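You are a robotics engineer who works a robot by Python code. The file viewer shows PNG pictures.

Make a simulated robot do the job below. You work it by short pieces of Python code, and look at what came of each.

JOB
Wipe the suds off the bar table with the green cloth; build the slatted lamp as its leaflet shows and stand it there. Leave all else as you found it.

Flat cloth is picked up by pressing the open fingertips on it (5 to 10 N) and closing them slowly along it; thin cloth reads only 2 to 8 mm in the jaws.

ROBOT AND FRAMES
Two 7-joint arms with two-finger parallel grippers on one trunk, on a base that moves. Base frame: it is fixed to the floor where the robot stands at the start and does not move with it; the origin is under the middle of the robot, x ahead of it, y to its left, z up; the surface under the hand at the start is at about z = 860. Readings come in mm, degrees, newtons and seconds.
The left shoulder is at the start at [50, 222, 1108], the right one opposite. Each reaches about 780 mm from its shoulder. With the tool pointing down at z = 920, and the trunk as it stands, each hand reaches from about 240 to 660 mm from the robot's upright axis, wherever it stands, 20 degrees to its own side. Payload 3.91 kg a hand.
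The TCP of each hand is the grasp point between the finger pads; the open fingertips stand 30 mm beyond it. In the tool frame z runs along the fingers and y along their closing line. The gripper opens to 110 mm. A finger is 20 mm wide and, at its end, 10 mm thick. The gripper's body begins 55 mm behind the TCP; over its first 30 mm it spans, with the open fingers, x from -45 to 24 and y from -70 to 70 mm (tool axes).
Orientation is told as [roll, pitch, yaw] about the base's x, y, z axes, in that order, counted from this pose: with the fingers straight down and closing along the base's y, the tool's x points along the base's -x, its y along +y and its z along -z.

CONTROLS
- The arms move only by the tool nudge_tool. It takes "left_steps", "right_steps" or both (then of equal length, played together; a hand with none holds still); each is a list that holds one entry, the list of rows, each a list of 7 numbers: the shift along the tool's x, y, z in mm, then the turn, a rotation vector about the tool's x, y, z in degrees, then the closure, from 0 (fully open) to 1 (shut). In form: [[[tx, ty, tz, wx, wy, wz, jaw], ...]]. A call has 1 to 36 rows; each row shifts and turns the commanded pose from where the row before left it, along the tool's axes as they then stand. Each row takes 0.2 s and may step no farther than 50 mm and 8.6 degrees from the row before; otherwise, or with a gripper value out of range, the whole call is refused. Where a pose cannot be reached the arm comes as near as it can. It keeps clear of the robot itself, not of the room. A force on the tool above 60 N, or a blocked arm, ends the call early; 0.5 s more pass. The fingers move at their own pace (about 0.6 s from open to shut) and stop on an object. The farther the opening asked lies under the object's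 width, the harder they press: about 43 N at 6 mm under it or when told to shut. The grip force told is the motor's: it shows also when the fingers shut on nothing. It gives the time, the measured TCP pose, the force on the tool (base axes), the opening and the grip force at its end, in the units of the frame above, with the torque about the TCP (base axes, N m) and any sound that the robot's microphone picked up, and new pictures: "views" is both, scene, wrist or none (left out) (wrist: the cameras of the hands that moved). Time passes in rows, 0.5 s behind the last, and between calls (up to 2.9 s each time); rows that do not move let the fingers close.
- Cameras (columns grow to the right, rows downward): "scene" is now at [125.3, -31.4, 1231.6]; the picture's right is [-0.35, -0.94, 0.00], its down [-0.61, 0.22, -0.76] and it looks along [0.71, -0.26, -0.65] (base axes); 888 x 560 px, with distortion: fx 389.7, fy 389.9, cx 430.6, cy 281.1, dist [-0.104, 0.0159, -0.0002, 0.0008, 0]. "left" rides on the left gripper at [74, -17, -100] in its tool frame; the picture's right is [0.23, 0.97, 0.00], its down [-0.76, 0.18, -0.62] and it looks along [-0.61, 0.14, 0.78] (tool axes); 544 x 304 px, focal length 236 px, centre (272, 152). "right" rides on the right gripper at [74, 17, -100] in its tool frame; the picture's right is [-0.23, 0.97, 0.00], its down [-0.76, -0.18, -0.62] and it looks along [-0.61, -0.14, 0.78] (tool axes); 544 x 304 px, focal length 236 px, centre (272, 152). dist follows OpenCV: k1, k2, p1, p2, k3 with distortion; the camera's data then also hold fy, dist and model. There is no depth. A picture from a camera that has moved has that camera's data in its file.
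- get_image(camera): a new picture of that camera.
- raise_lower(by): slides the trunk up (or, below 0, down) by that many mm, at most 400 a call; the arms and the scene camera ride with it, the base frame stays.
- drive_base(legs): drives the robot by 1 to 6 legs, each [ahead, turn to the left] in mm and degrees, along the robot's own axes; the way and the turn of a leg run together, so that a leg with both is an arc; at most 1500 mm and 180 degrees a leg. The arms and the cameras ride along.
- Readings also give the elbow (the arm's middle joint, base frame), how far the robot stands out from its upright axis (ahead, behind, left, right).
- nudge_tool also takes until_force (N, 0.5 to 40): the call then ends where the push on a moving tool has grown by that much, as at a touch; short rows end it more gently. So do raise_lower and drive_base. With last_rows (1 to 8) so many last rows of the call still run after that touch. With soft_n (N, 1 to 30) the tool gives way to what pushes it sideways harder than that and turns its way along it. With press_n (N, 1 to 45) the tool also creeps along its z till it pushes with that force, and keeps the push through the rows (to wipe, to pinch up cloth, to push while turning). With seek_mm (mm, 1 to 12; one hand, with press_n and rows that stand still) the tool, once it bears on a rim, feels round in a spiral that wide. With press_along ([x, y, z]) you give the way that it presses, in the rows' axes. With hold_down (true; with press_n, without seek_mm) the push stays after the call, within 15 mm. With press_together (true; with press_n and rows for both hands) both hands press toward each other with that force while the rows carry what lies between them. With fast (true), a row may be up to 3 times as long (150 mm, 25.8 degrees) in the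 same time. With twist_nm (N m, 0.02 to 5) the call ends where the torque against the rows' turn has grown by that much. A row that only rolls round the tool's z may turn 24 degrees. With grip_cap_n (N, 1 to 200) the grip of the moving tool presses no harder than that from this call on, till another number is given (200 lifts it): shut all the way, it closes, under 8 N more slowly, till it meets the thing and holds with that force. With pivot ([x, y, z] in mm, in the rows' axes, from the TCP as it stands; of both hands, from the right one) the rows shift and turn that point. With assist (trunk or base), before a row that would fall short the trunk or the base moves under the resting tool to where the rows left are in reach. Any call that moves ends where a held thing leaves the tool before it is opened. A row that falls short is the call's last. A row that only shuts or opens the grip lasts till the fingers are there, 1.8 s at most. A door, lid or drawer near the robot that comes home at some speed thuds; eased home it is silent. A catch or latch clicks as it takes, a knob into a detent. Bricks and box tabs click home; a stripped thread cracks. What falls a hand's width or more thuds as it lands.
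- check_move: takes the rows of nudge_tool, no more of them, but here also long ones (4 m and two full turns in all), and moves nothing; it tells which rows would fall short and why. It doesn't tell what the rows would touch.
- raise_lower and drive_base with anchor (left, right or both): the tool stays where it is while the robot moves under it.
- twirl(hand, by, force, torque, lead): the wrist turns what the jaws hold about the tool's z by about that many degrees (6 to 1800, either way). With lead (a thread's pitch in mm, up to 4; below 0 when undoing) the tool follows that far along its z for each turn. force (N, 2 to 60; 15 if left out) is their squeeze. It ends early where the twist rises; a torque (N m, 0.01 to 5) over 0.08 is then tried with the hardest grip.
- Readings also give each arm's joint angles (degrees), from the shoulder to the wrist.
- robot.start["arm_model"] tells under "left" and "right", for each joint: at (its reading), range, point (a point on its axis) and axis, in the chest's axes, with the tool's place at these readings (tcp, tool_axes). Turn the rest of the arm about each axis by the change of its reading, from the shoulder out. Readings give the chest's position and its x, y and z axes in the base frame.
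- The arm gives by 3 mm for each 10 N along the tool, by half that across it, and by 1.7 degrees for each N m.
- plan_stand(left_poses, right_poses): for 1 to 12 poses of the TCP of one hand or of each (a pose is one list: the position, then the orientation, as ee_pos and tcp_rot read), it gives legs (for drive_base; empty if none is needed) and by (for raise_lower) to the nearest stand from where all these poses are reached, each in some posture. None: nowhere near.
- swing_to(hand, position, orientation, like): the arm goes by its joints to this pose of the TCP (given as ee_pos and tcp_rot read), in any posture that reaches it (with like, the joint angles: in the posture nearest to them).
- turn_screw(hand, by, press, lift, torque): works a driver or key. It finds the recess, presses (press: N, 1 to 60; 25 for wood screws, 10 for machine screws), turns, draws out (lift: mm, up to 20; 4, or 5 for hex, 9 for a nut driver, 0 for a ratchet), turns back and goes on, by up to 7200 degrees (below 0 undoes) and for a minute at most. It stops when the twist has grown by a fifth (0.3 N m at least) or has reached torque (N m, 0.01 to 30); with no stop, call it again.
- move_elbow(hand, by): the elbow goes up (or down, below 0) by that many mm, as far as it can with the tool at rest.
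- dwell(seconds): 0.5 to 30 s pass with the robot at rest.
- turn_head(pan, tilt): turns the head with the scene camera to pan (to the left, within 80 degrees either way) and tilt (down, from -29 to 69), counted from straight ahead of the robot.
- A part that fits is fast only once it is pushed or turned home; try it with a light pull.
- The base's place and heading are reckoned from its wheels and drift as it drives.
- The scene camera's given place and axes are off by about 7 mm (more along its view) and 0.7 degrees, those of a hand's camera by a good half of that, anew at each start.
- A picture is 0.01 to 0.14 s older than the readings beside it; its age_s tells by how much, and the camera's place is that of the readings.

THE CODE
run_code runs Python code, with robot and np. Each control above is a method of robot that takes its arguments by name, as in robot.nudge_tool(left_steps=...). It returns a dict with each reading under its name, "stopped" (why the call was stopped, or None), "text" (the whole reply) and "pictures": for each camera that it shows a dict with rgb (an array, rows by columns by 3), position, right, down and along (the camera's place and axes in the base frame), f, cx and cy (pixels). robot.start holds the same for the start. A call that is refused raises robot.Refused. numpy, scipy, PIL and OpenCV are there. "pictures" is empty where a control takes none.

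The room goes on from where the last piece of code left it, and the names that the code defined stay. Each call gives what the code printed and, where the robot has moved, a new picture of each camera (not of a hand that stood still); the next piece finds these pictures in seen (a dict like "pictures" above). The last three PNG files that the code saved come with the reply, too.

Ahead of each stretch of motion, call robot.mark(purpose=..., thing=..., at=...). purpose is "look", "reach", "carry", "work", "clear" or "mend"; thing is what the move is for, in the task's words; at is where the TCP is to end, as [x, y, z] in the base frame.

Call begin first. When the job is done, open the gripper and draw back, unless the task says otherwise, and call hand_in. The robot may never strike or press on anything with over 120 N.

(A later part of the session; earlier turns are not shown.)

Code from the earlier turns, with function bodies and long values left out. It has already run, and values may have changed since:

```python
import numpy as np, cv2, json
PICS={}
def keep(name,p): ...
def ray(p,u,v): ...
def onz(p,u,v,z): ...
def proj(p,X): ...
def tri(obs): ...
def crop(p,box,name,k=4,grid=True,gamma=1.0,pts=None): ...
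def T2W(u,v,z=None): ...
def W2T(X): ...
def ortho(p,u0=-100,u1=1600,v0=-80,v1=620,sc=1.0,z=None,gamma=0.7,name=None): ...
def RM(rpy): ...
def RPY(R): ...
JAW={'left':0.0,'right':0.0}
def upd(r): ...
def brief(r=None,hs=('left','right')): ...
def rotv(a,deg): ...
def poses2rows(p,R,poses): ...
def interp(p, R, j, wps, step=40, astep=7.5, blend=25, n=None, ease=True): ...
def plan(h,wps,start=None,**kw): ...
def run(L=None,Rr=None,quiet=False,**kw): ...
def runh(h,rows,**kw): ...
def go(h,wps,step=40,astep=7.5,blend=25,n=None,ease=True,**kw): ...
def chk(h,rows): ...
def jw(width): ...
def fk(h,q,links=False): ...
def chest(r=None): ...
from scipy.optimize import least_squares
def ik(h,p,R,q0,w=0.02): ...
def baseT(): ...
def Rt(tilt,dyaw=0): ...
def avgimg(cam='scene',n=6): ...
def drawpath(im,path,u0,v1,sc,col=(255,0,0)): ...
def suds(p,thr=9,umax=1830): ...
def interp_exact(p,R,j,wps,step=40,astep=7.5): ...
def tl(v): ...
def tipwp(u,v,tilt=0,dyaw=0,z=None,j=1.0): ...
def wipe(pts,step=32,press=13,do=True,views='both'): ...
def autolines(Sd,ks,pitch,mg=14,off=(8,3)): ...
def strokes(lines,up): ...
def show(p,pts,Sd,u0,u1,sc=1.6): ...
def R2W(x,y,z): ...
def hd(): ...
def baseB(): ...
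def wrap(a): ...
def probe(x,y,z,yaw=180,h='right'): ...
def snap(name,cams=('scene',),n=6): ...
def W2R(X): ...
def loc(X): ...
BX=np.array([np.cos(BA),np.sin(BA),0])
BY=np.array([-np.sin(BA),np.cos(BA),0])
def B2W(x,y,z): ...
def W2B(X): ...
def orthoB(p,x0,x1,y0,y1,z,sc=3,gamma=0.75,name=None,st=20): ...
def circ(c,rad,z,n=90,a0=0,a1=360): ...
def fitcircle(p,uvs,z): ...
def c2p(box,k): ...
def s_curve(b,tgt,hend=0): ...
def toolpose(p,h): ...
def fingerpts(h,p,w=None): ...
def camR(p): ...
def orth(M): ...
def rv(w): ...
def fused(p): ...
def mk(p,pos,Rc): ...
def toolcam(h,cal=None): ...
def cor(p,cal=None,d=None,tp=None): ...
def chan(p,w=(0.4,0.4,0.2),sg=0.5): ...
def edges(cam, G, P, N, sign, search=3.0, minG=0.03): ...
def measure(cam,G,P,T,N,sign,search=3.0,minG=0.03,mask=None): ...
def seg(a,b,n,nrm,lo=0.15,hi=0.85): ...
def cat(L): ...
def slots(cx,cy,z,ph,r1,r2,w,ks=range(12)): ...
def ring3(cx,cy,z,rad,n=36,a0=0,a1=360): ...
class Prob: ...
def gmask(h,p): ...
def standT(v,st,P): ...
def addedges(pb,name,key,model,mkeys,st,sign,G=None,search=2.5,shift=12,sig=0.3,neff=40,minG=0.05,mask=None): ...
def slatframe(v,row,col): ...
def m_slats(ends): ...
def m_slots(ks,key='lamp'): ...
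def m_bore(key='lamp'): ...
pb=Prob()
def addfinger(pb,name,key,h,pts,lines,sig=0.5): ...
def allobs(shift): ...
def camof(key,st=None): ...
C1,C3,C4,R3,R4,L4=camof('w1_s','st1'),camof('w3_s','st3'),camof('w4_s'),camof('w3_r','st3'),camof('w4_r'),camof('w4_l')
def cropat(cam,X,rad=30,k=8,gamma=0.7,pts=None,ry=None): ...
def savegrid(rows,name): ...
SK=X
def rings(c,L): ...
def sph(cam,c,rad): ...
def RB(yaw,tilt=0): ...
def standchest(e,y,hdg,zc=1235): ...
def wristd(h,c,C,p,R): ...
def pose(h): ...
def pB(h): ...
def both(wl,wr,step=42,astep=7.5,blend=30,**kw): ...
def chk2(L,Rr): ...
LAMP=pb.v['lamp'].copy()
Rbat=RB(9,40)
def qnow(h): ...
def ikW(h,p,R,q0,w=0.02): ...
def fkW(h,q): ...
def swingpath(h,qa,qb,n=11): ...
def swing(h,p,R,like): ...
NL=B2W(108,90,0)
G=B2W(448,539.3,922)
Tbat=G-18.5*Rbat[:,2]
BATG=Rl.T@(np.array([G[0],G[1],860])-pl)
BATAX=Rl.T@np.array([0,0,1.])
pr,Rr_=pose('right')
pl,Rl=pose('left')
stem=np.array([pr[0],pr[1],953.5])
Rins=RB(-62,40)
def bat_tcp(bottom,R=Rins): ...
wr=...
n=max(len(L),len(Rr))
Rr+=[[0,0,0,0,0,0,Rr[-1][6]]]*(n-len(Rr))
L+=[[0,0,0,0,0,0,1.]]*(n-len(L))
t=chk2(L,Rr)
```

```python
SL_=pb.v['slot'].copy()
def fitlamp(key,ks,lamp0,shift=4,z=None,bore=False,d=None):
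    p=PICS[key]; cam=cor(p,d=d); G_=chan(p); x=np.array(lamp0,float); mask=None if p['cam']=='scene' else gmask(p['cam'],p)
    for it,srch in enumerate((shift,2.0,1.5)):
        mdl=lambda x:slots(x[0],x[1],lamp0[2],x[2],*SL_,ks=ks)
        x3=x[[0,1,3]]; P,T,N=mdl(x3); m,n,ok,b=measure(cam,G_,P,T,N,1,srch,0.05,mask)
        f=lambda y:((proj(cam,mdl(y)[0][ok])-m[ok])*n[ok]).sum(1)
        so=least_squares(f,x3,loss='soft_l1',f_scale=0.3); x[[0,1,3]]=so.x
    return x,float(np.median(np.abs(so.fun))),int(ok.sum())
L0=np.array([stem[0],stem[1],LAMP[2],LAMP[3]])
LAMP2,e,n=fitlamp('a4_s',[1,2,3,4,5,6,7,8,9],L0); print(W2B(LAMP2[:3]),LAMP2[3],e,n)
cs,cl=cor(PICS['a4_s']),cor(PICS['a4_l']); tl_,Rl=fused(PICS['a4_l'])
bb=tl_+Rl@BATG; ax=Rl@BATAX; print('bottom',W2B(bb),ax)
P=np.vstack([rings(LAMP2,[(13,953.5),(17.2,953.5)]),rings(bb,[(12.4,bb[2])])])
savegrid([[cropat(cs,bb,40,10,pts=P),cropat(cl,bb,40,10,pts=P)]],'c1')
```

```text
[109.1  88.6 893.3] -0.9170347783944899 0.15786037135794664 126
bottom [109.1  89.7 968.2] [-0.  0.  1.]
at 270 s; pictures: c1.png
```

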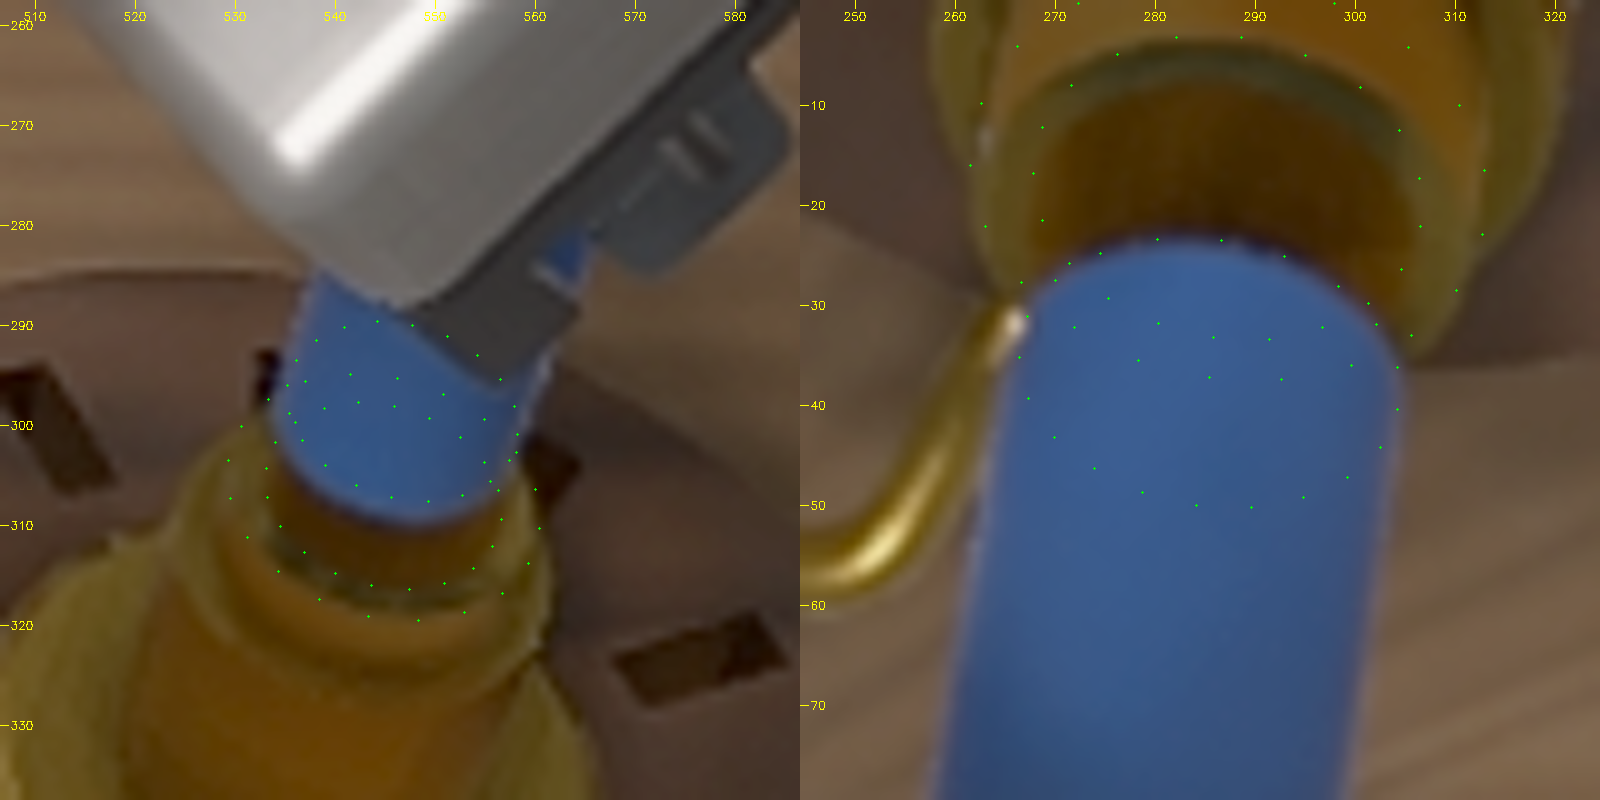

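```python
def fitmodel(views,model,x0,sig0=None,searches=(3,2,1.5),verbose=True):
    # views: list of (cam,G,selector(P,N,cam)->bool mask,sign,minG)
    x=np.array(x0,float); x0=x.copy(); sig0=np.full(len(x),10.) if sig0 is None else np.array(sig0,float)
    for srch in searches:
        M=[]
        for cam,G_,sel,sign,minG in views:
            P,T,N=model(x,cam); m,n,ok,b=measure(cam,G_,P,T,N,sign,srch,minG); ok&=sel(P,N,cam); M.append((cam,m[ok],n[ok],ok))
        f=lambda y:np.concatenate([((proj(cam,model(y,cam)[0][ok])-m)*n).sum(1) for cam,m,n,ok in M]+[0.3*(y-x0)/sig0])
        so=least_squares(f,x,loss='soft_l1',f_scale=0.3); x=so.x
    if verbose: print('  n',[int(k[3].sum()) for k in M],'med',round(float(np.median(np.abs(so.fun))),2))
    return x,M
def facing(lim): 
    def sel(P,N,cam):
        d=cam['position']-P; d[:,2]=0; d/=np.linalg.norm(d,axis=1,keepdims=True); return (d*N).sum(1)>lim
    return sel
xb,Mb=fitmodel([(c,chan(c,(0,0,1)),facing(0.1),-1,0.1) for c in (cs,cl)],lambda x,c:ring3(*x,12.45,60),bb,[3,3,3])
xr,Mr=fitmodel([(c,chan(c,(-1,1,0)),facing(0.1),1,0.02) for c in (cs,cl)],lambda x,c:ring3(*x,13.1,60),[LAMP2[0],LAMP2[1],953.5],[3,3,3])
print(W2B(xb),W2B(xr),'move',W2B(xr)-W2B(xb))
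P=np.vstack([rings(xr,[(13.1,xr[2]),(17.2,xr[2])]),rings(xb,[(12.45,xb[2])])])
savegrid([[cropat(cs,bb,30,13,pts=P),cropat(cl,bb,30,13,pts=P)]],'c1')
```

```text
n [11, 26] med 0.14
  n [27, 10] med 0.11
[106.6  93.  971.6] [106.1  90.  958.4] move [ -0.5  -3.  -13.2]
at 270 s; pictures: c1.png
```

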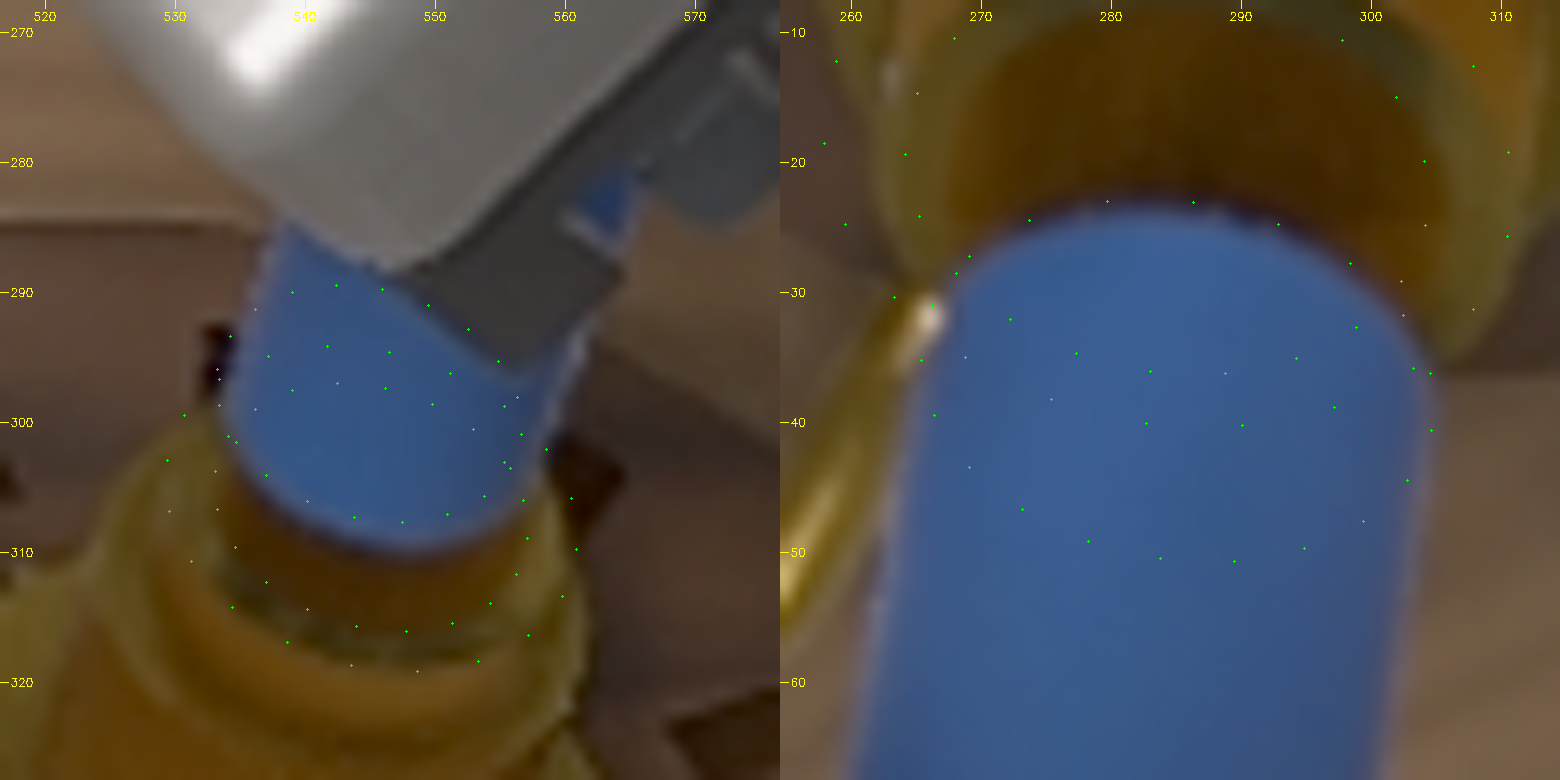

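```python
def az(cam,u,v): o,d=ray(cam,u,v); return np.degrees(np.arctan2(d[1],d[0]))
def axis2(obs):
    A=[];b=[]
    for cam,a in obs:
        n=np.array([-np.sin(np.radians(a)),np.cos(np.radians(a))]); A.append(n); b.append(n@cam['position'][:2])
    return np.r_[np.linalg.lstsq(np.array(A),np.array(b),rcond=None)[0],0]
fs=c2p((517,268),13); fl=lambda X,Y:c2p((255,8),13)(X-780,Y)
A=lambda cam,f,L:[round(az(cam,*f(*q)),2) for q in L]
bs=A(cs,fs,[(283,222),(222,385),(600,300),(545,440)]); rs=A(cs,fs,[(217,510),(522,560),(160,500),(575,590)])
bl=A(cl,fl,[(921,360),(840,770),(1438,400),(1380,770)]); rl=A(cl,fl,[(945,210),(1450,230),(873,180),(1520,230)])
print(bs,rs,bl,rl)
pb_=axis2([(cs,np.mean(bs)),(cl,np.mean(bl))]); ps_=axis2([(cs,np.mean(rs)),(cl,np.mean(rl))]); print(W2B(pb_),W2B(ps_),W2B(ps_)-W2B(pb_))
print('lamp az',az(cs,*proj(cs,[LAMP2[0],LAMP2[1],950])[0]),az(cl,*proj(cl,[LAMP2[0],LAMP2[1],950])[0]),'bat pred',az(cs,*proj(cs,bb)[0]),az(cl,*proj(cl,bb)[0]))
print(np.linalg.norm(cs['position'][:2]-bb[:2]),np.linalg.norm(cl['position'][:2]-bb[:2]))
```

```text
[np.float64(-42.43), np.float64(-42.26), np.float64(-47.46), np.float64(-47.44)] [np.float64(-42.8), np.float64(-47.8), np.float64(-41.84), np.float64(-48.77)] [np.float64(-79.93), np.float64(-80.09), np.float64(-68.92), np.float64(-69.08)] [np.float64(-79.99), np.float64(-69.15), np.float64(-81.61), np.float64(-67.66)]
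[108.2  90.5   0. ] [110.2  87.3   0. ] [ 1.9 -3.2  0. ]
lamp az -45.17247625810664 -74.68022853560079 bat pred -44.96438456749107 -74.38687174474823
289.07249753987935 133.81995691042016
at 270 s; pictures: none, as the robot has not moved
```

```python
def relrows(h,deltas,step=10,j=None):
    p,R=pose(h); j=JAW[h] if j is None else j; rows=[]
    for d in deltas:
        d=np.array(d,float); st=step
        if len(d)==4: st=d[3]; d=d[:3]
        n=max(1,int(np.ceil(np.linalg.norm(d)/st-1e-6))); t=R.T@(d[0]*BX+d[1]*BY+[0,0,d[2]])/n
        rows+=[[float(t[0]),float(t[1]),float(t[2]),0,0,0,j]]*n
    return rows
robot.mark(purpose='carry',thing='battery',at=bat_tcp(stem+[0,0,-40]).tolist())
r=run(L=relrows('left',[(1.3,-2.4,-8,5),(0,0,-18,3)]),until_force=3.5,views='both'); print(pB('left'))
tl_,Rl=pose('left'); print('bottom',W2B(tl_+Rl@BATG))
```

```text
t 271.3 stopped stopped in row 5 (left hand): the force on the tool changed by as much as was asked; the commanded pose now lies on the row's line, as far along as the tool got base [241.8, 94.3, -19.6] chest z 1179.3
  left [563.3, -139.0, 1029.1] [0.0, -39.9, -81.4] F [-0.3, 0.8, -0.7] M [0.08, 0.03, 0.02] w 24.8 43.0 q [65.7, 10.6, -68.1, 112.9, -127.1, 79.3, -150.5] el [632.1, 230.7, 1065.9]
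  >> left joints allow a turn about the tool's z of: [120.0, -360.0]
  >> stops so far: 2
  >> stopped in row 5 (left hand): the force on the tool changed by as much as was asked; the commanded pose now lies on the row's line, as far along as the tool got
([104.7, 98.0, 1030.3], [-0.05, -39.89, -62.28])
bottom [110.2  87.5 954.7]
at 271 s; pictures: scene, left
```

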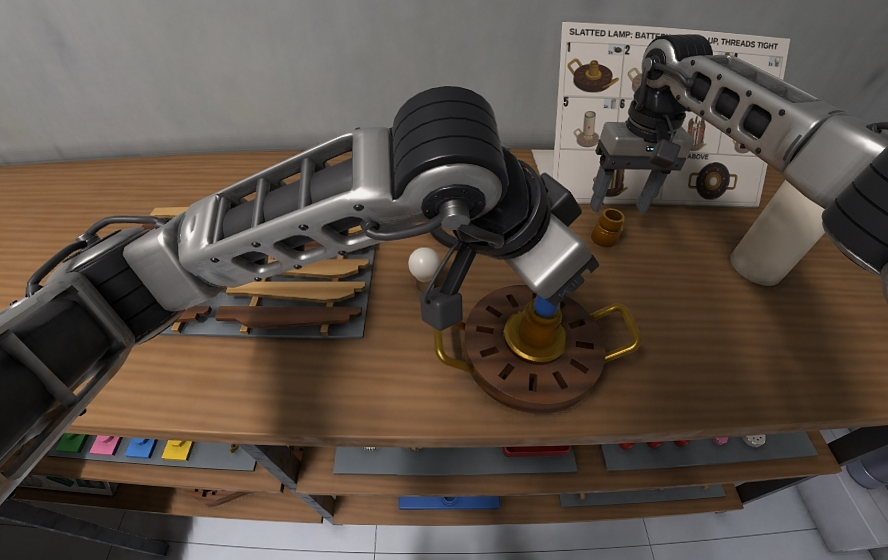

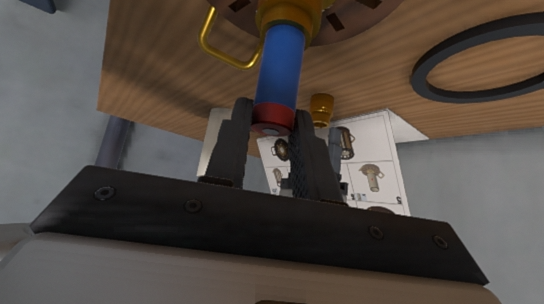

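```python
o=snap('a5',('scene','left'),n=10); cs,cl=cor(o['scene']),cor(o['left']); bb=tl_+Rl@BATG
savegrid([[cropat(cs,bb,24,16,gamma=0.6),cropat(cl,bb,32,12,gamma=0.6)]],'c1')
```

```text
at 271 s; pictures: c1.png
```

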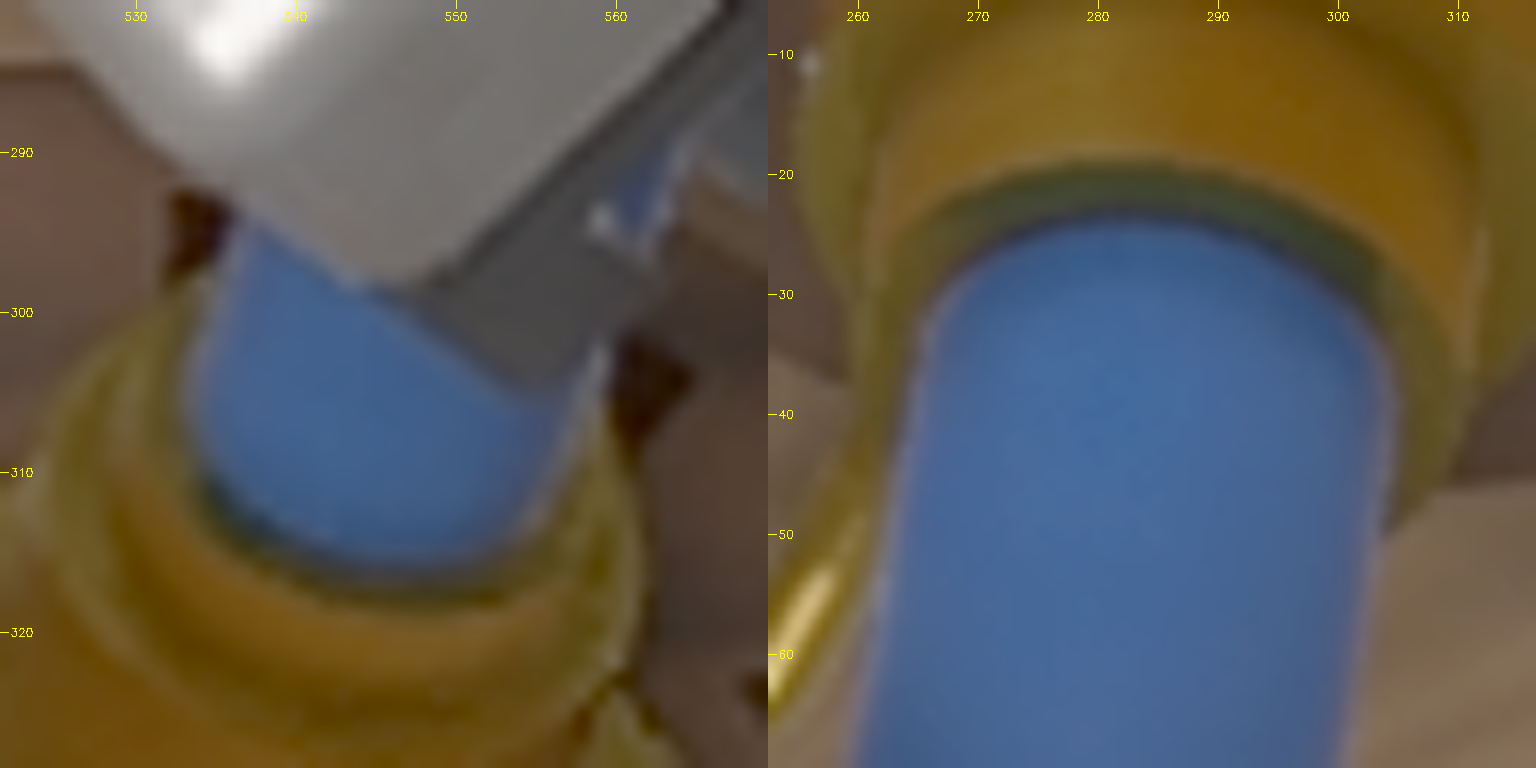

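```python
r=run(L=relrows('left',[(0.7,0,0.3,5),(0,0,-12,2),(0,0,-30,5)]),until_force=6,views='both'); print(pB('left'))
tl_,Rl=pose('left'); print('bottom',W2B(tl_+Rl@BATG))
```

```text
t 274.3 stopped None base [241.8, 94.3, -19.6] chest z 1179.3
  left [562.3, -137.8, 989.0] [0.0, -40.0, -81.3] F [-0.3, 0.4, -1.2] M [0.0, -0.01, -0.02] w 24.8 43.3 q [61.7, 12.3, -72.2, 112.3, -131.8, 74.4, -151.2] el [627.6, 243.9, 1043.9]
  >> left joints allow a turn about the tool's z of: [120.0, -160.0]
  >> stops so far: 2
([104.5, 98.4, 989.2], [0.03, -39.97, -62.27])
bottom [110.1  87.9 913.6]
at 274 s; pictures: scene, left
```

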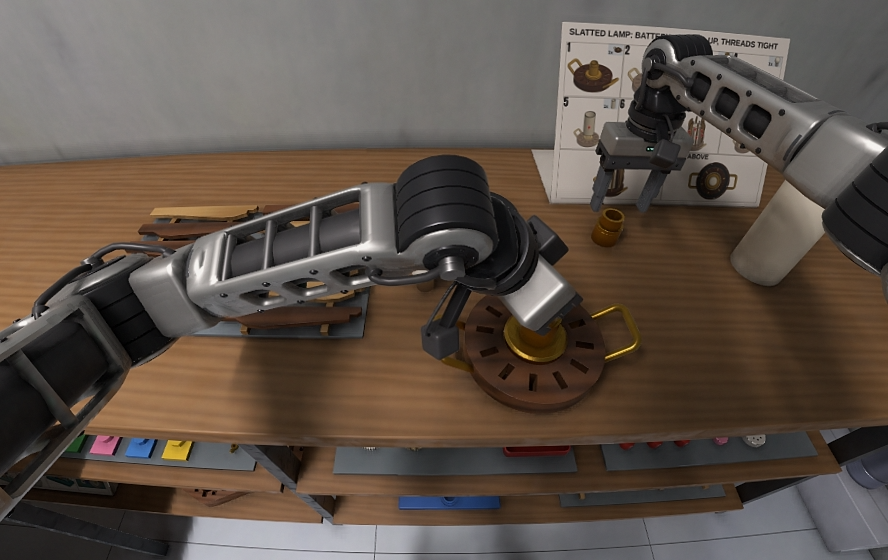

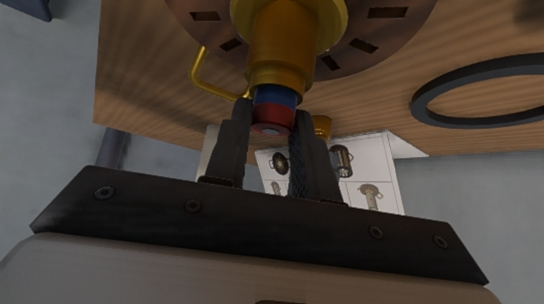

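```python
def handlepts(lamp,side,Rh,zh,hw,R0_=80,z0=878):
    a=np.radians(lamp[3]-15+90*side); u=np.array([np.cos(a),np.sin(a),0]); v=np.array([-u[1],u[0],0]); c=np.array([lamp[0],lamp[1],0])
    P=[c+Rh*u+t*v+[0,0,zh] for t in np.linspace(-hw+8,hw-8,7)]
    for sg in (-1,1): P+=[c+(R0_+(Rh-R0_)*t)*u+sg*hw*v+[0,0,z0+(zh-z0)*t] for t in np.linspace(0.1,0.85,6)]
    return np.array(P)
A1=cor(PICS['a1_r']); A1s=cor(PICS['a1_s'])
X,e=tri([(R4,249.5,166),(C4,666,329),(A1,147,107)]); print(W2B(X)-W2B(LAMP[:3]*[1,1,0]),e)
P=np.vstack([handlepts(LAMP,sd,119,918,30) for sd in (1,-1)])
savegrid([[cropat(c,LAMP[:3],150,3,pts=P,ry=80) for c in (R4,C4)],[cropat(c,LAMP[:3],150,3,pts=P,ry=80) for c in (A1,R3)]],'c1')
cr=cor(PICS['a4_r'])
xs,M=fitmodel([(cr,chan(cr),lambda P,N,c:np.ones(len(P),bool),1,0.03)],lambda x,c:ring3(x[0],x[1],x[2],x[3],48),[SK[0],SK[1],908.6,13.5],[5,5,0.01,1]); print(W2B(xs[:3]),xs[3],pB('right'))
savegrid([[cropat(cr,SK-[0,0,20],50,9,gamma=0.55,pts=rings(xs,[(xs[3],908.6),(17.5,908.6),(21,860),(21,890)]))]],'c2')
```

```text
[   4.8 -125.5  900.4] [7.847169147462327, 5.434766928495327, 3.1292708992752734]
  n [48] med 0.05
[326.8 -77.9 908.6] 13.324657567958079 ([324.8, -79.0, 955.2], [-0.31, -0.15, -0.38])
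at 274 s; pictures: c1.png, c2.png
```

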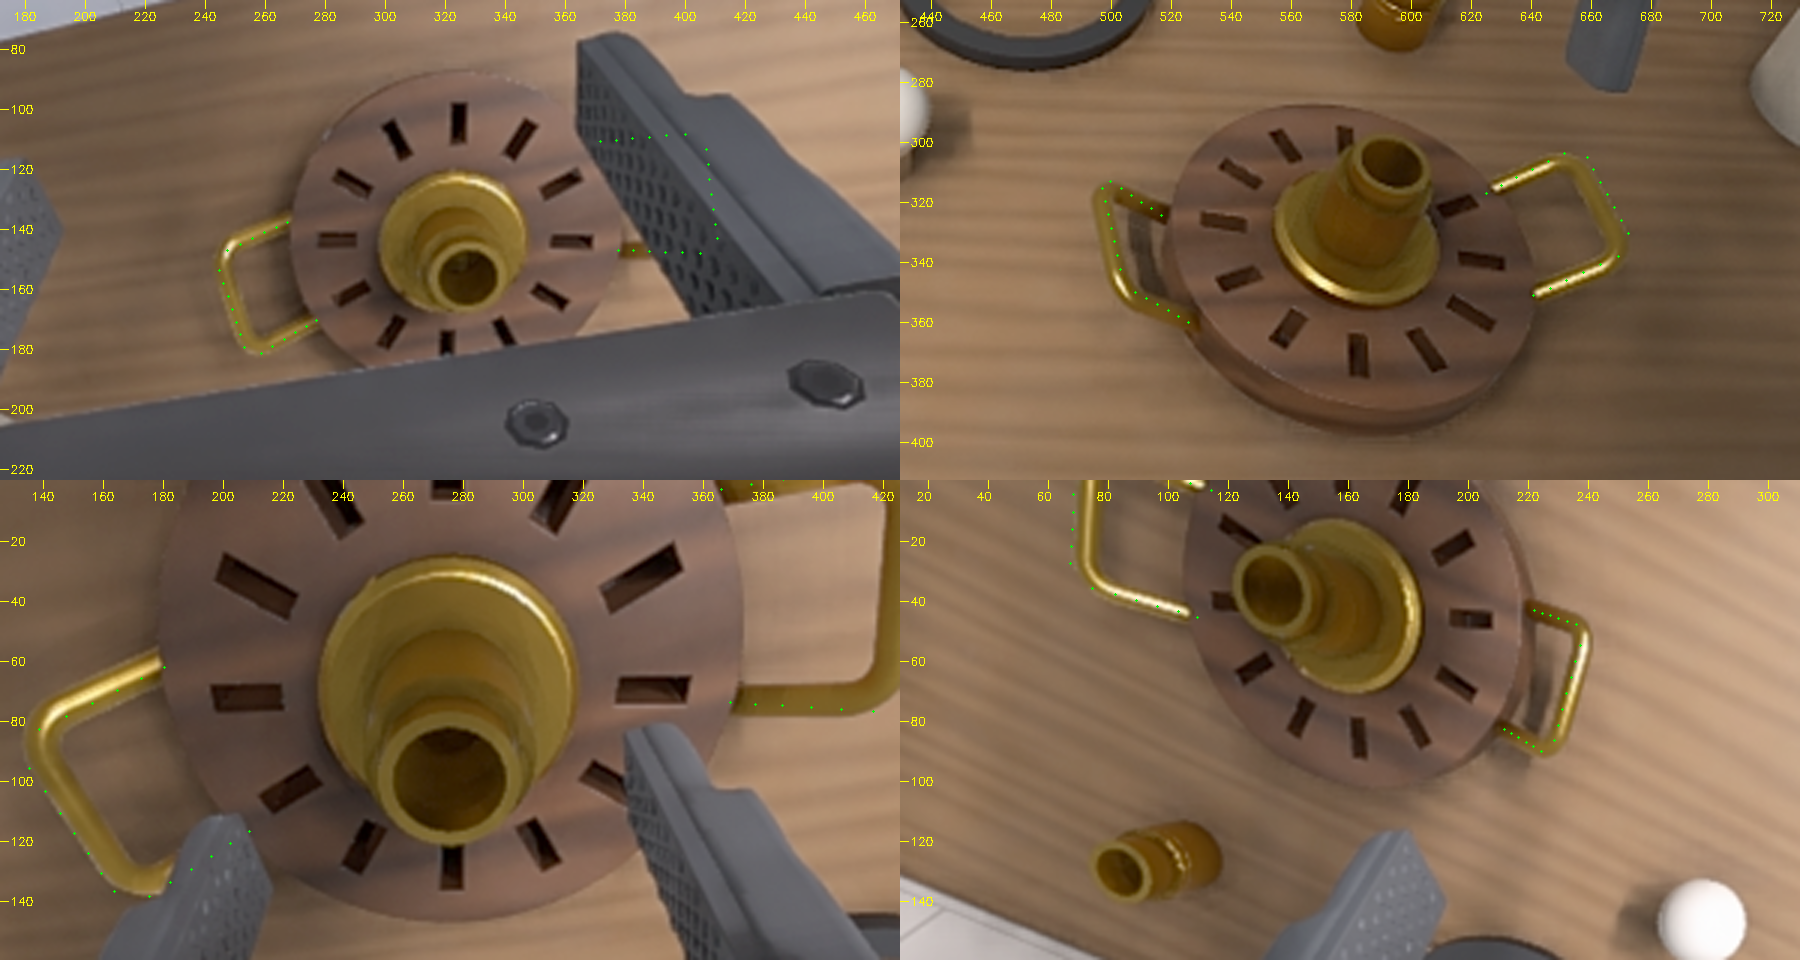

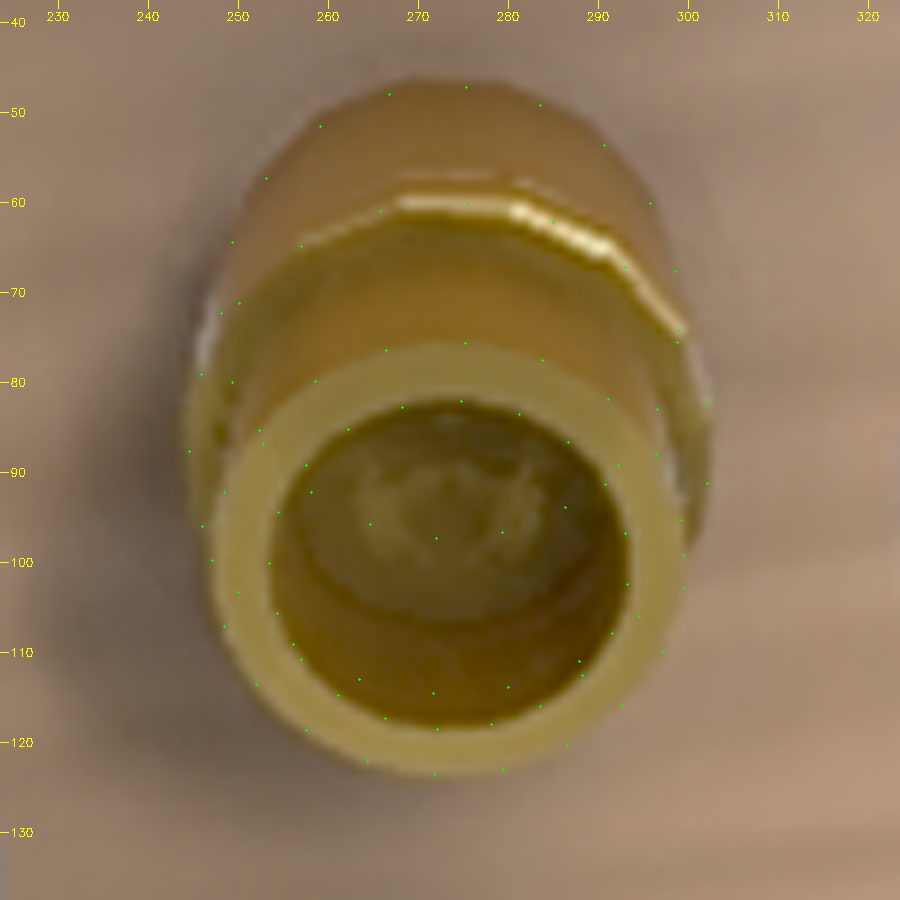

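```python
robot.mark(purpose='clear',thing='battery',at=(pose('left')[0]+[0,0,30]).tolist())
rows=relrows('left',[(0,0,-3.5,2)])+[[0,0,0,0,0,0,jw(33)],[0,0,0,0,0,0,jw(42)],[0,0,0,0,0,0,jw(42)]]
r=run(L=rows)
o=snap('a6',('left',)); 
LAMP2[:2]=B2W(109.5,88.2,0)[:2]
def handle_pose(lamp,side,t=45,back=15,zh=912):
    a=np.radians(lamp[3]-15+90*side); u=np.array([np.cos(a),np.sin(a),0]); bar=np.array([lamp[0],lamp[1],zh])+119*u
    R=RM([-t*side,0,lamp[3]-15]); return bar-back*R[:,2],R
Hp,HR=handle_pose(LAMP2,1); print(W2B(Hp))
pl,Rl=pose('left')
robot.mark(purpose='reach',thing='lamp base handle and socket',at=Hp.tolist())
L,Rr=both([(pl-35*Rl[:,2]+[0,0,8],Rl,jw(42),18),(Hp-55*HR[:,2],HR,jw(34)),(Hp-30*HR[:,2],HR,jw(34),15)],[(np.array([xs[0],xs[1],925]),RB(0),jw(62),12),(np.array([xs[0],xs[1],898]),RB(0),jw(58),10)],step=35,blend=15)
t=chk2(L,Rr); print(len(L),t)
if 'every row' in t:
    r=run(L,Rr); o=snap('a7',('scene','left','right')); print(pB('left'),pB('right'))
    cs,cl,cr=cor(o['scene']),cor(o['left']),cor(o['right'])
    P=handlepts(LAMP2,1,119,912,30)
    savegrid([[cropat(cs,B2W(109,150,920),100,4,pts=P),cropat(cl,Hp,100,4,pts=P)]],'c1')
    savegrid([[cropat(cr,SK-[0,0,20],70,7,gamma=0.55,pts=rings(xs,[(xs[3],908.6),(17.5,908.6),(21.3,860)]))]],'c2')
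```

```text
t 275.5 stopped None base [241.8, 94.3, -19.6] chest z 1179.4
  left [563.5, -138.3, 985.5] [0.0, -40.0, -80.9] F [-0.6, -0.9, 0.3] M [0.0, 0.0, 0.01] w 41.8 0.0 q [61.4, 12.6, -72.5, 112.3, -132.3, 74.0, -150.9] el [626.0, 245.0, 1040.4]
  >> left joints allow a turn about the tool's z of: [120.0, -150.0]
  >> stops so far: 2
[102.3 217.6 922.6]
15 every row is in reach
t 278.9 stopped None base [241.8, 94.3, -19.6] chest z 1179.2
  left [606.1, -5.1, 944.1] [-44.8, -0.1, -16.1] F [0.9, -0.2, 0.1] M [0.0, 0.0, 0.01] w 33.3 0.1 q [37.9, 36.2, -48.2, 116.9, -104.6, 69.9, -118.0] el [570.6, 387.2, 991.7]
  right [716.0, -377.1, 899.2] [0.3, -0.1, -19.3] F [0.1, 1.0, -1.1] M [-0.02, -0.01, 0.0] w 58.7 0.1 q [77.1, 25.8, -79.2, 38.8, -100.9, 84.0, -167.6] el [434.8, -328.7, 1122.0]
  >> left joints allow a turn about the tool's z of: [50.0, -310.0]
  >> right joints allow a turn about the tool's z of: [340.0, 0.0]
  >> stops so far: 2
([101.9, 238.8, 943.7], [-44.83, -0.12, 3.02]) ([327.0, -76.4, 898.4], [0.32, -0.07, -0.11])
at 279 s; pictures: scene, right, left, c1.png, c2.png
```

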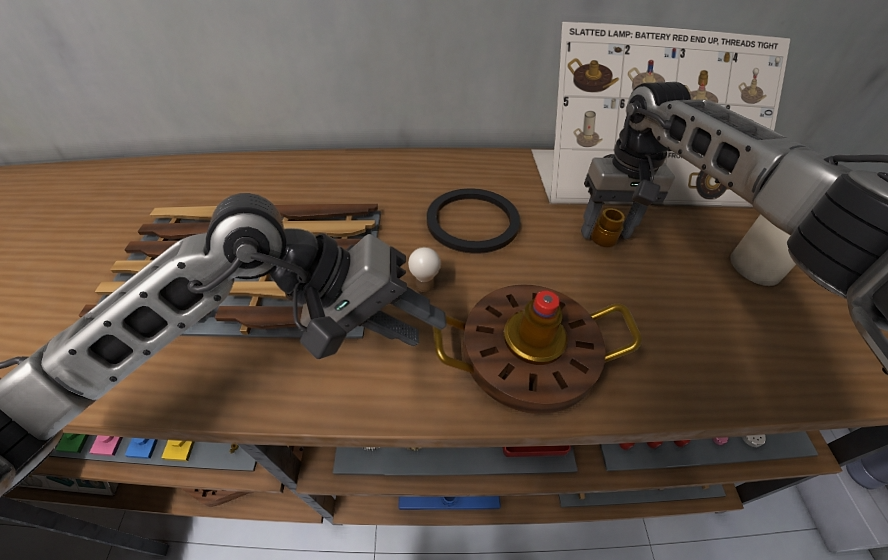

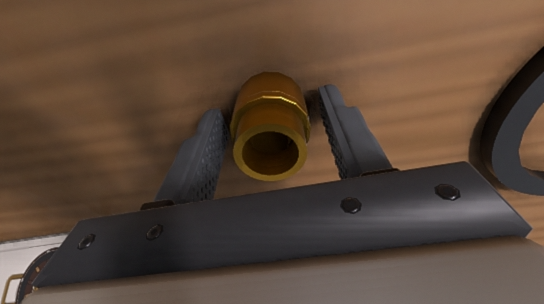

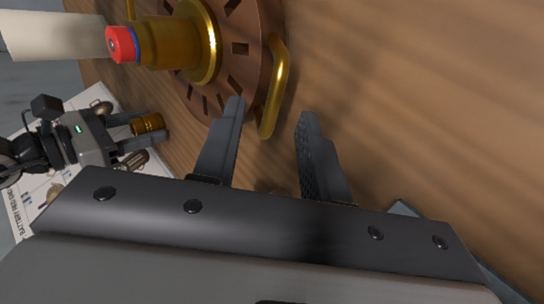

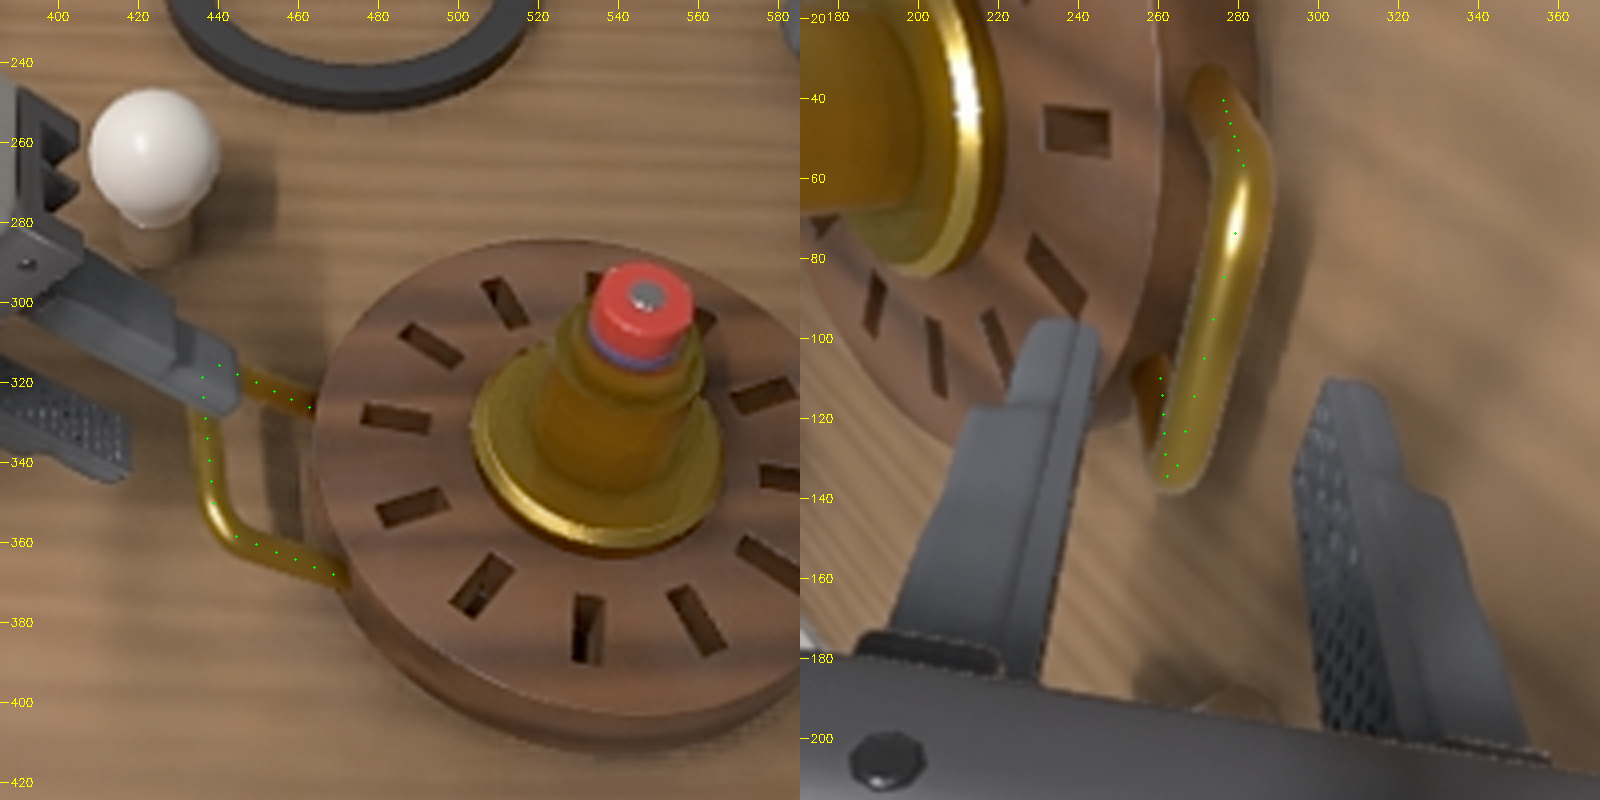

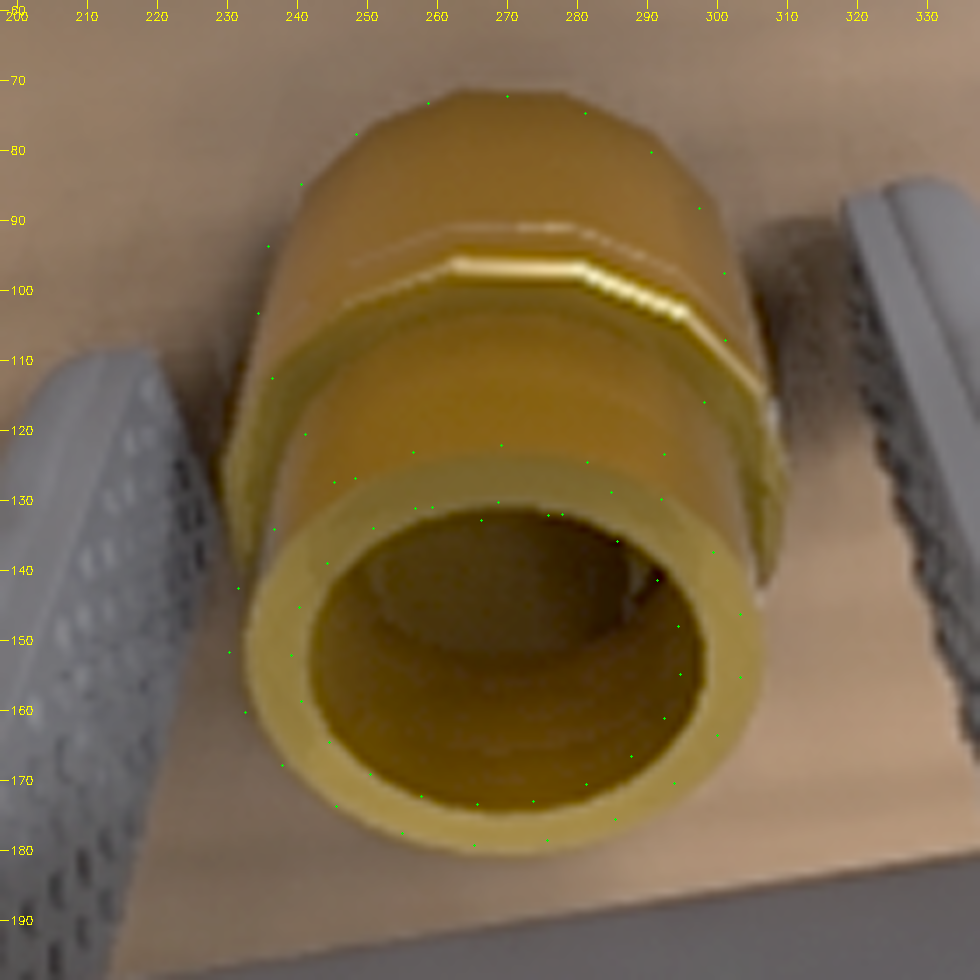

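```python
def toolview(p): return mk(p,*toolcam(p['cam']))
tv=toolview(PICS['a7_r'])
ALL=lambda P,N,c:np.ones(len(P),bool)
x1,M=fitmodel([(tv,chan(tv),ALL,1,0.03)],lambda x,c:ring3(x[0],x[1],x[2],x[3],48),[0,0,-10.5,13.3],[5,5,1,1]); print('socket in tool',np.round(x1,2).tolist())
x2,M=fitmodel([(tv,chan(tv,(0,0,1)),lambda P,N,c:N[:,0]>0.2,1,0.02)],lambda x,c:ring3(x[0],x[1],x[2],21.2,48),[0,0,38.4],[5,5,1]); print('bottom in tool',np.round(x2,2).tolist())
savegrid([[cropat(tv,np.array([0,0,10.]),70,7,gamma=0.55,pts=np.vstack([ring3(*x1)[0],ring3(*x2,21.2)[0],ring3(*x1[:3],17.5)[0]]))]],'c2')
```

```text
n [48] med 0.05
socket in tool [-0.54, -0.11, -10.54, 13.47]
  n [19] med 0.12
bottom in tool [0.21, -0.27, 39.0]
at 279 s; pictures: c2.png
```

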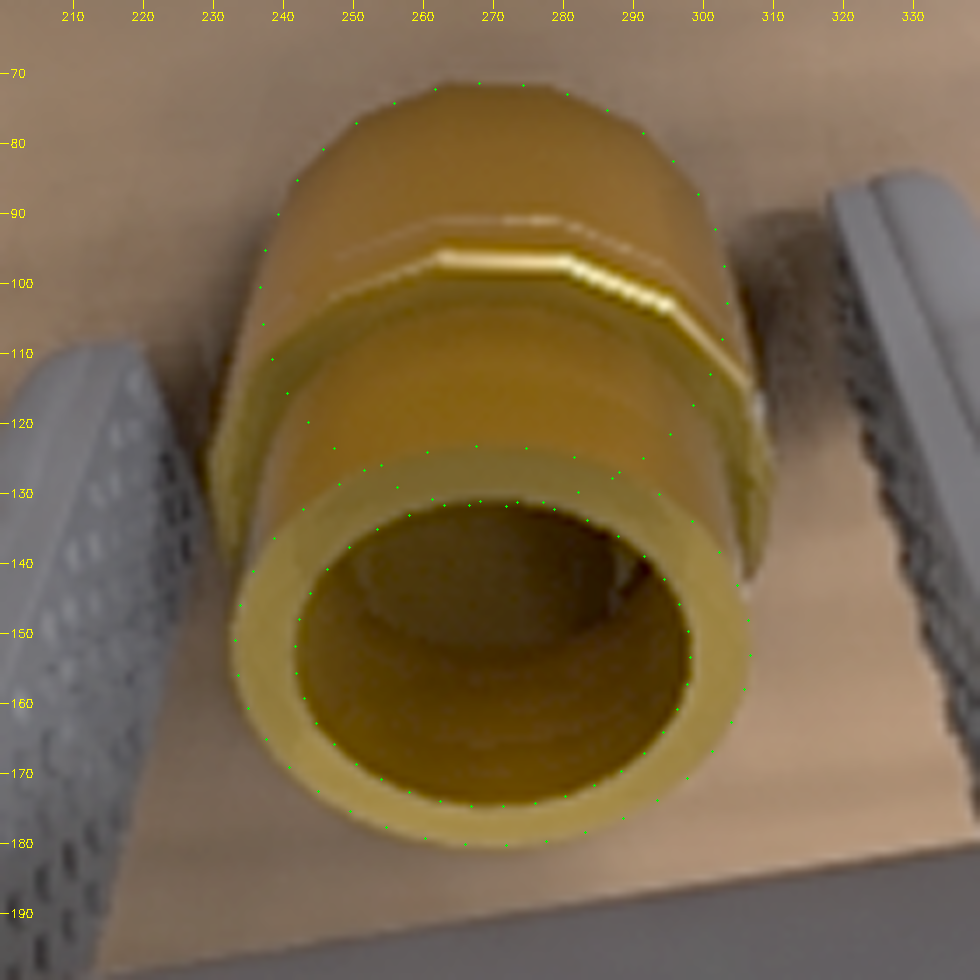

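```python
Z6=[0,0,0,0,0,0]
def hold(j,n=1): return [Z6+[float(j)] for _ in range(n)]
robot.mark(purpose='reach',thing='lamp base handle and socket',at=Hp.tolist())
L=[[0,0.2,10,0,0,0,jw(30)]]*3+hold(jw(16))+hold(1,3)
Rr=[[-0.2,-0.1,0,0,0,0,jw(50)]]+hold(jw(44))+hold(1,5)
r=run(L,Rr)
pr,R_=pose('right')
stemxy=LAMP2[:2].copy()
robot.mark(purpose='carry',thing='socket',at=[*stemxy,1020])
rows=plan('right',[(pr+[0,0,70]-10*BX,R_,1,30),(np.array([*stemxy,1045]),RB(50),1),(np.array([*stemxy,1020]),RB(50),1,12)],step=36,blend=25)
t=chk('right',rows); print(len(rows),t)
if 'every row' in t:
    r=run(Rr=rows); o=snap('a8',('scene','left','right')); print(pB('left'),pB('right'))
```

```text
t 281.2 stopped None base [241.8, 94.3, -19.6] chest z 1179.2
  left [598.9, -25.8, 922.4] [-44.8, -0.1, -16.2] F [0.3, 0.9, 0.4] M [0.02, 0.0, -0.01] w 9.4 42.7 q [37.0, 32.7, -51.2, 114.0, -108.6, 67.9, -118.1] el [567.7, 374.4, 977.6]
  right [716.0, -377.1, 899.2] [0.3, -0.1, -19.3] F [0.1, -1.0, -0.1] M [0.0, 0.01, 0.02] w 41.7 42.5 q [77.1, 25.8, -79.2, 38.8, -100.9, 84.0, -167.7] el [434.8, -328.7, 1122.0]
  >> left joints allow a turn about the tool's z of: [60.0, -280.0]
  >> right joints allow a turn about the tool's z of: [340.0, 0.0]
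  >> stops so far: 2
14 every row is in reach
t 284.4 stopped None base [241.8, 94.3, -19.6] chest z 1180.8
  right [564.7, -152.4, 1019.3] [0.1, 0.4, 31.0] F [0.9, -0.3, -0.1] M [0.01, 0.05, 0.0] w 41.6 42.3 q [85.5, 39.3, -78.9, 114.3, -89.6, 99.2, -155.6] el [384.5, -374.1, 1168.5]
  >> right joints allow a turn about the tool's z of: [320.0, -10.0]
  >> stops so far: 2
([102.2, 217.4, 922.7], [-44.88, -0.12, 2.91]) ([110.9, 86.6, 1018.8], [0.08, 0.37, 50.07])
at 284 s; pictures: scene, right, left
```

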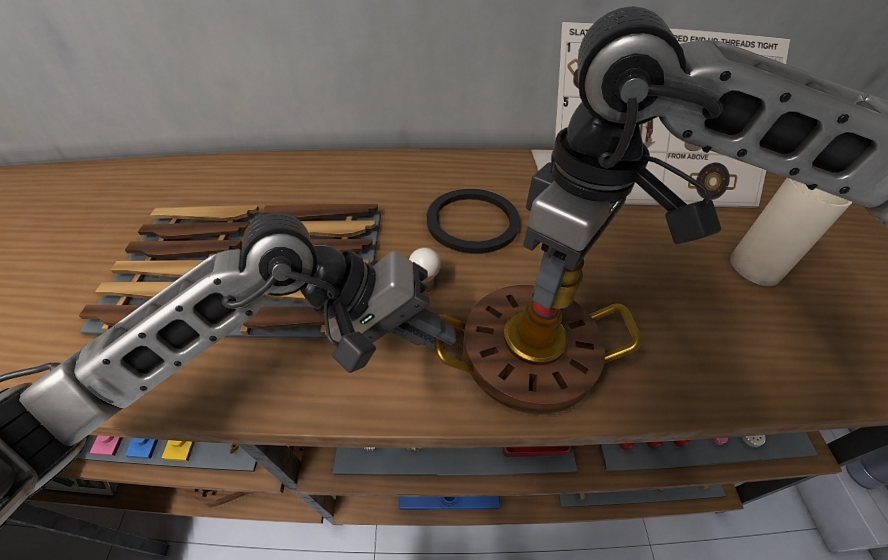

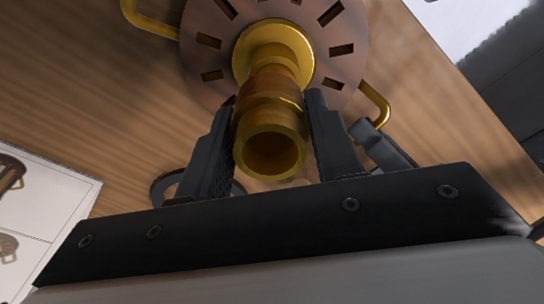

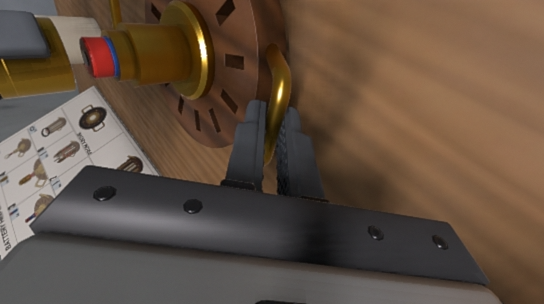

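```python
def vis_slots(cam,lamp,ks,blockers=()):
    return ks
def lampfit3(key,ks,lamp0,shift=4,sigz=1.0,d=None,mask2=None,verbose=True):
    p=PICS[key]; cam=cor(p,d=d); G_=chan(p); x=np.array(lamp0,float); mask=None if p['cam']=='scene' else gmask(p['cam'],p)
    if mask2 is not None: mask=mask2 if mask is None else mask|mask2
    for srch in (shift,2.0,1.5):
        P,T,N=slots(*x,*SL_,ks=ks); m,n,ok,b=measure(cam,G_,P,T,N,1,srch,0.05,mask)
        f=lambda y:np.r_[((proj(cam,slots(*y,*SL_,ks=ks)[0][ok])-m[ok])*n[ok]).sum(1),(y[2]-lamp0[2])/sigz*0.8]
        so=least_squares(f,x,loss='soft_l1',f_scale=0.3); x=so.x
    if verbose: print(key,'lamp',np.round(W2B(x[:3]),2).tolist(),round(x[3],2),'med',round(float(np.median(np.abs(so.fun))),2),int(ok.sum()))
    return x
xa=lampfit3('a8_r',[4,5,6,7,8,9,10,11],LAMP2); xb_=lampfit3('a8_s',[1,2,3,4,5,6,7,8],LAMP2); xc=lampfit3('a8_l',[0,1,2,3],LAMP2)
tr,Rr_=fused(PICS['a8_r']); sb=tr+Rr_@[0,0,38.7]; print('socket bottom',W2B(sb),'delta',W2B(xa[:3])-W2B(sb))
cl,cr=cor(PICS['a8_l']),cor(PICS['a8_r'])
P=np.vstack([rings(xc,[(16.8,954.5),(21.4,941),(12.4,969)]),rings(sb,[(21.2,sb[2])])])
a=crop(cl,(0,0,200,130),None,6,gamma=0.6,pts=proj(cl,P)); b=crop(cr,(172,0,372,130),None,6,gamma=0.6,pts=proj(cr,slots(*xa,*SL_)[0]))
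savegrid([[a],[b]],'c1')
```

```text
a8_r lamp [110.69, 89.83, 893.85] -0.87 med 0.15 66
a8_s lamp [108.97, 88.55, 893.38] -0.94 med 0.14 112
a8_l lamp [109.47, 86.95, 894.55] -1.09 med 0.2 54
socket bottom [110.7  86.4 980.1] delta [ -0.    3.4 -86.3]
at 284 s; pictures: c1.png
```

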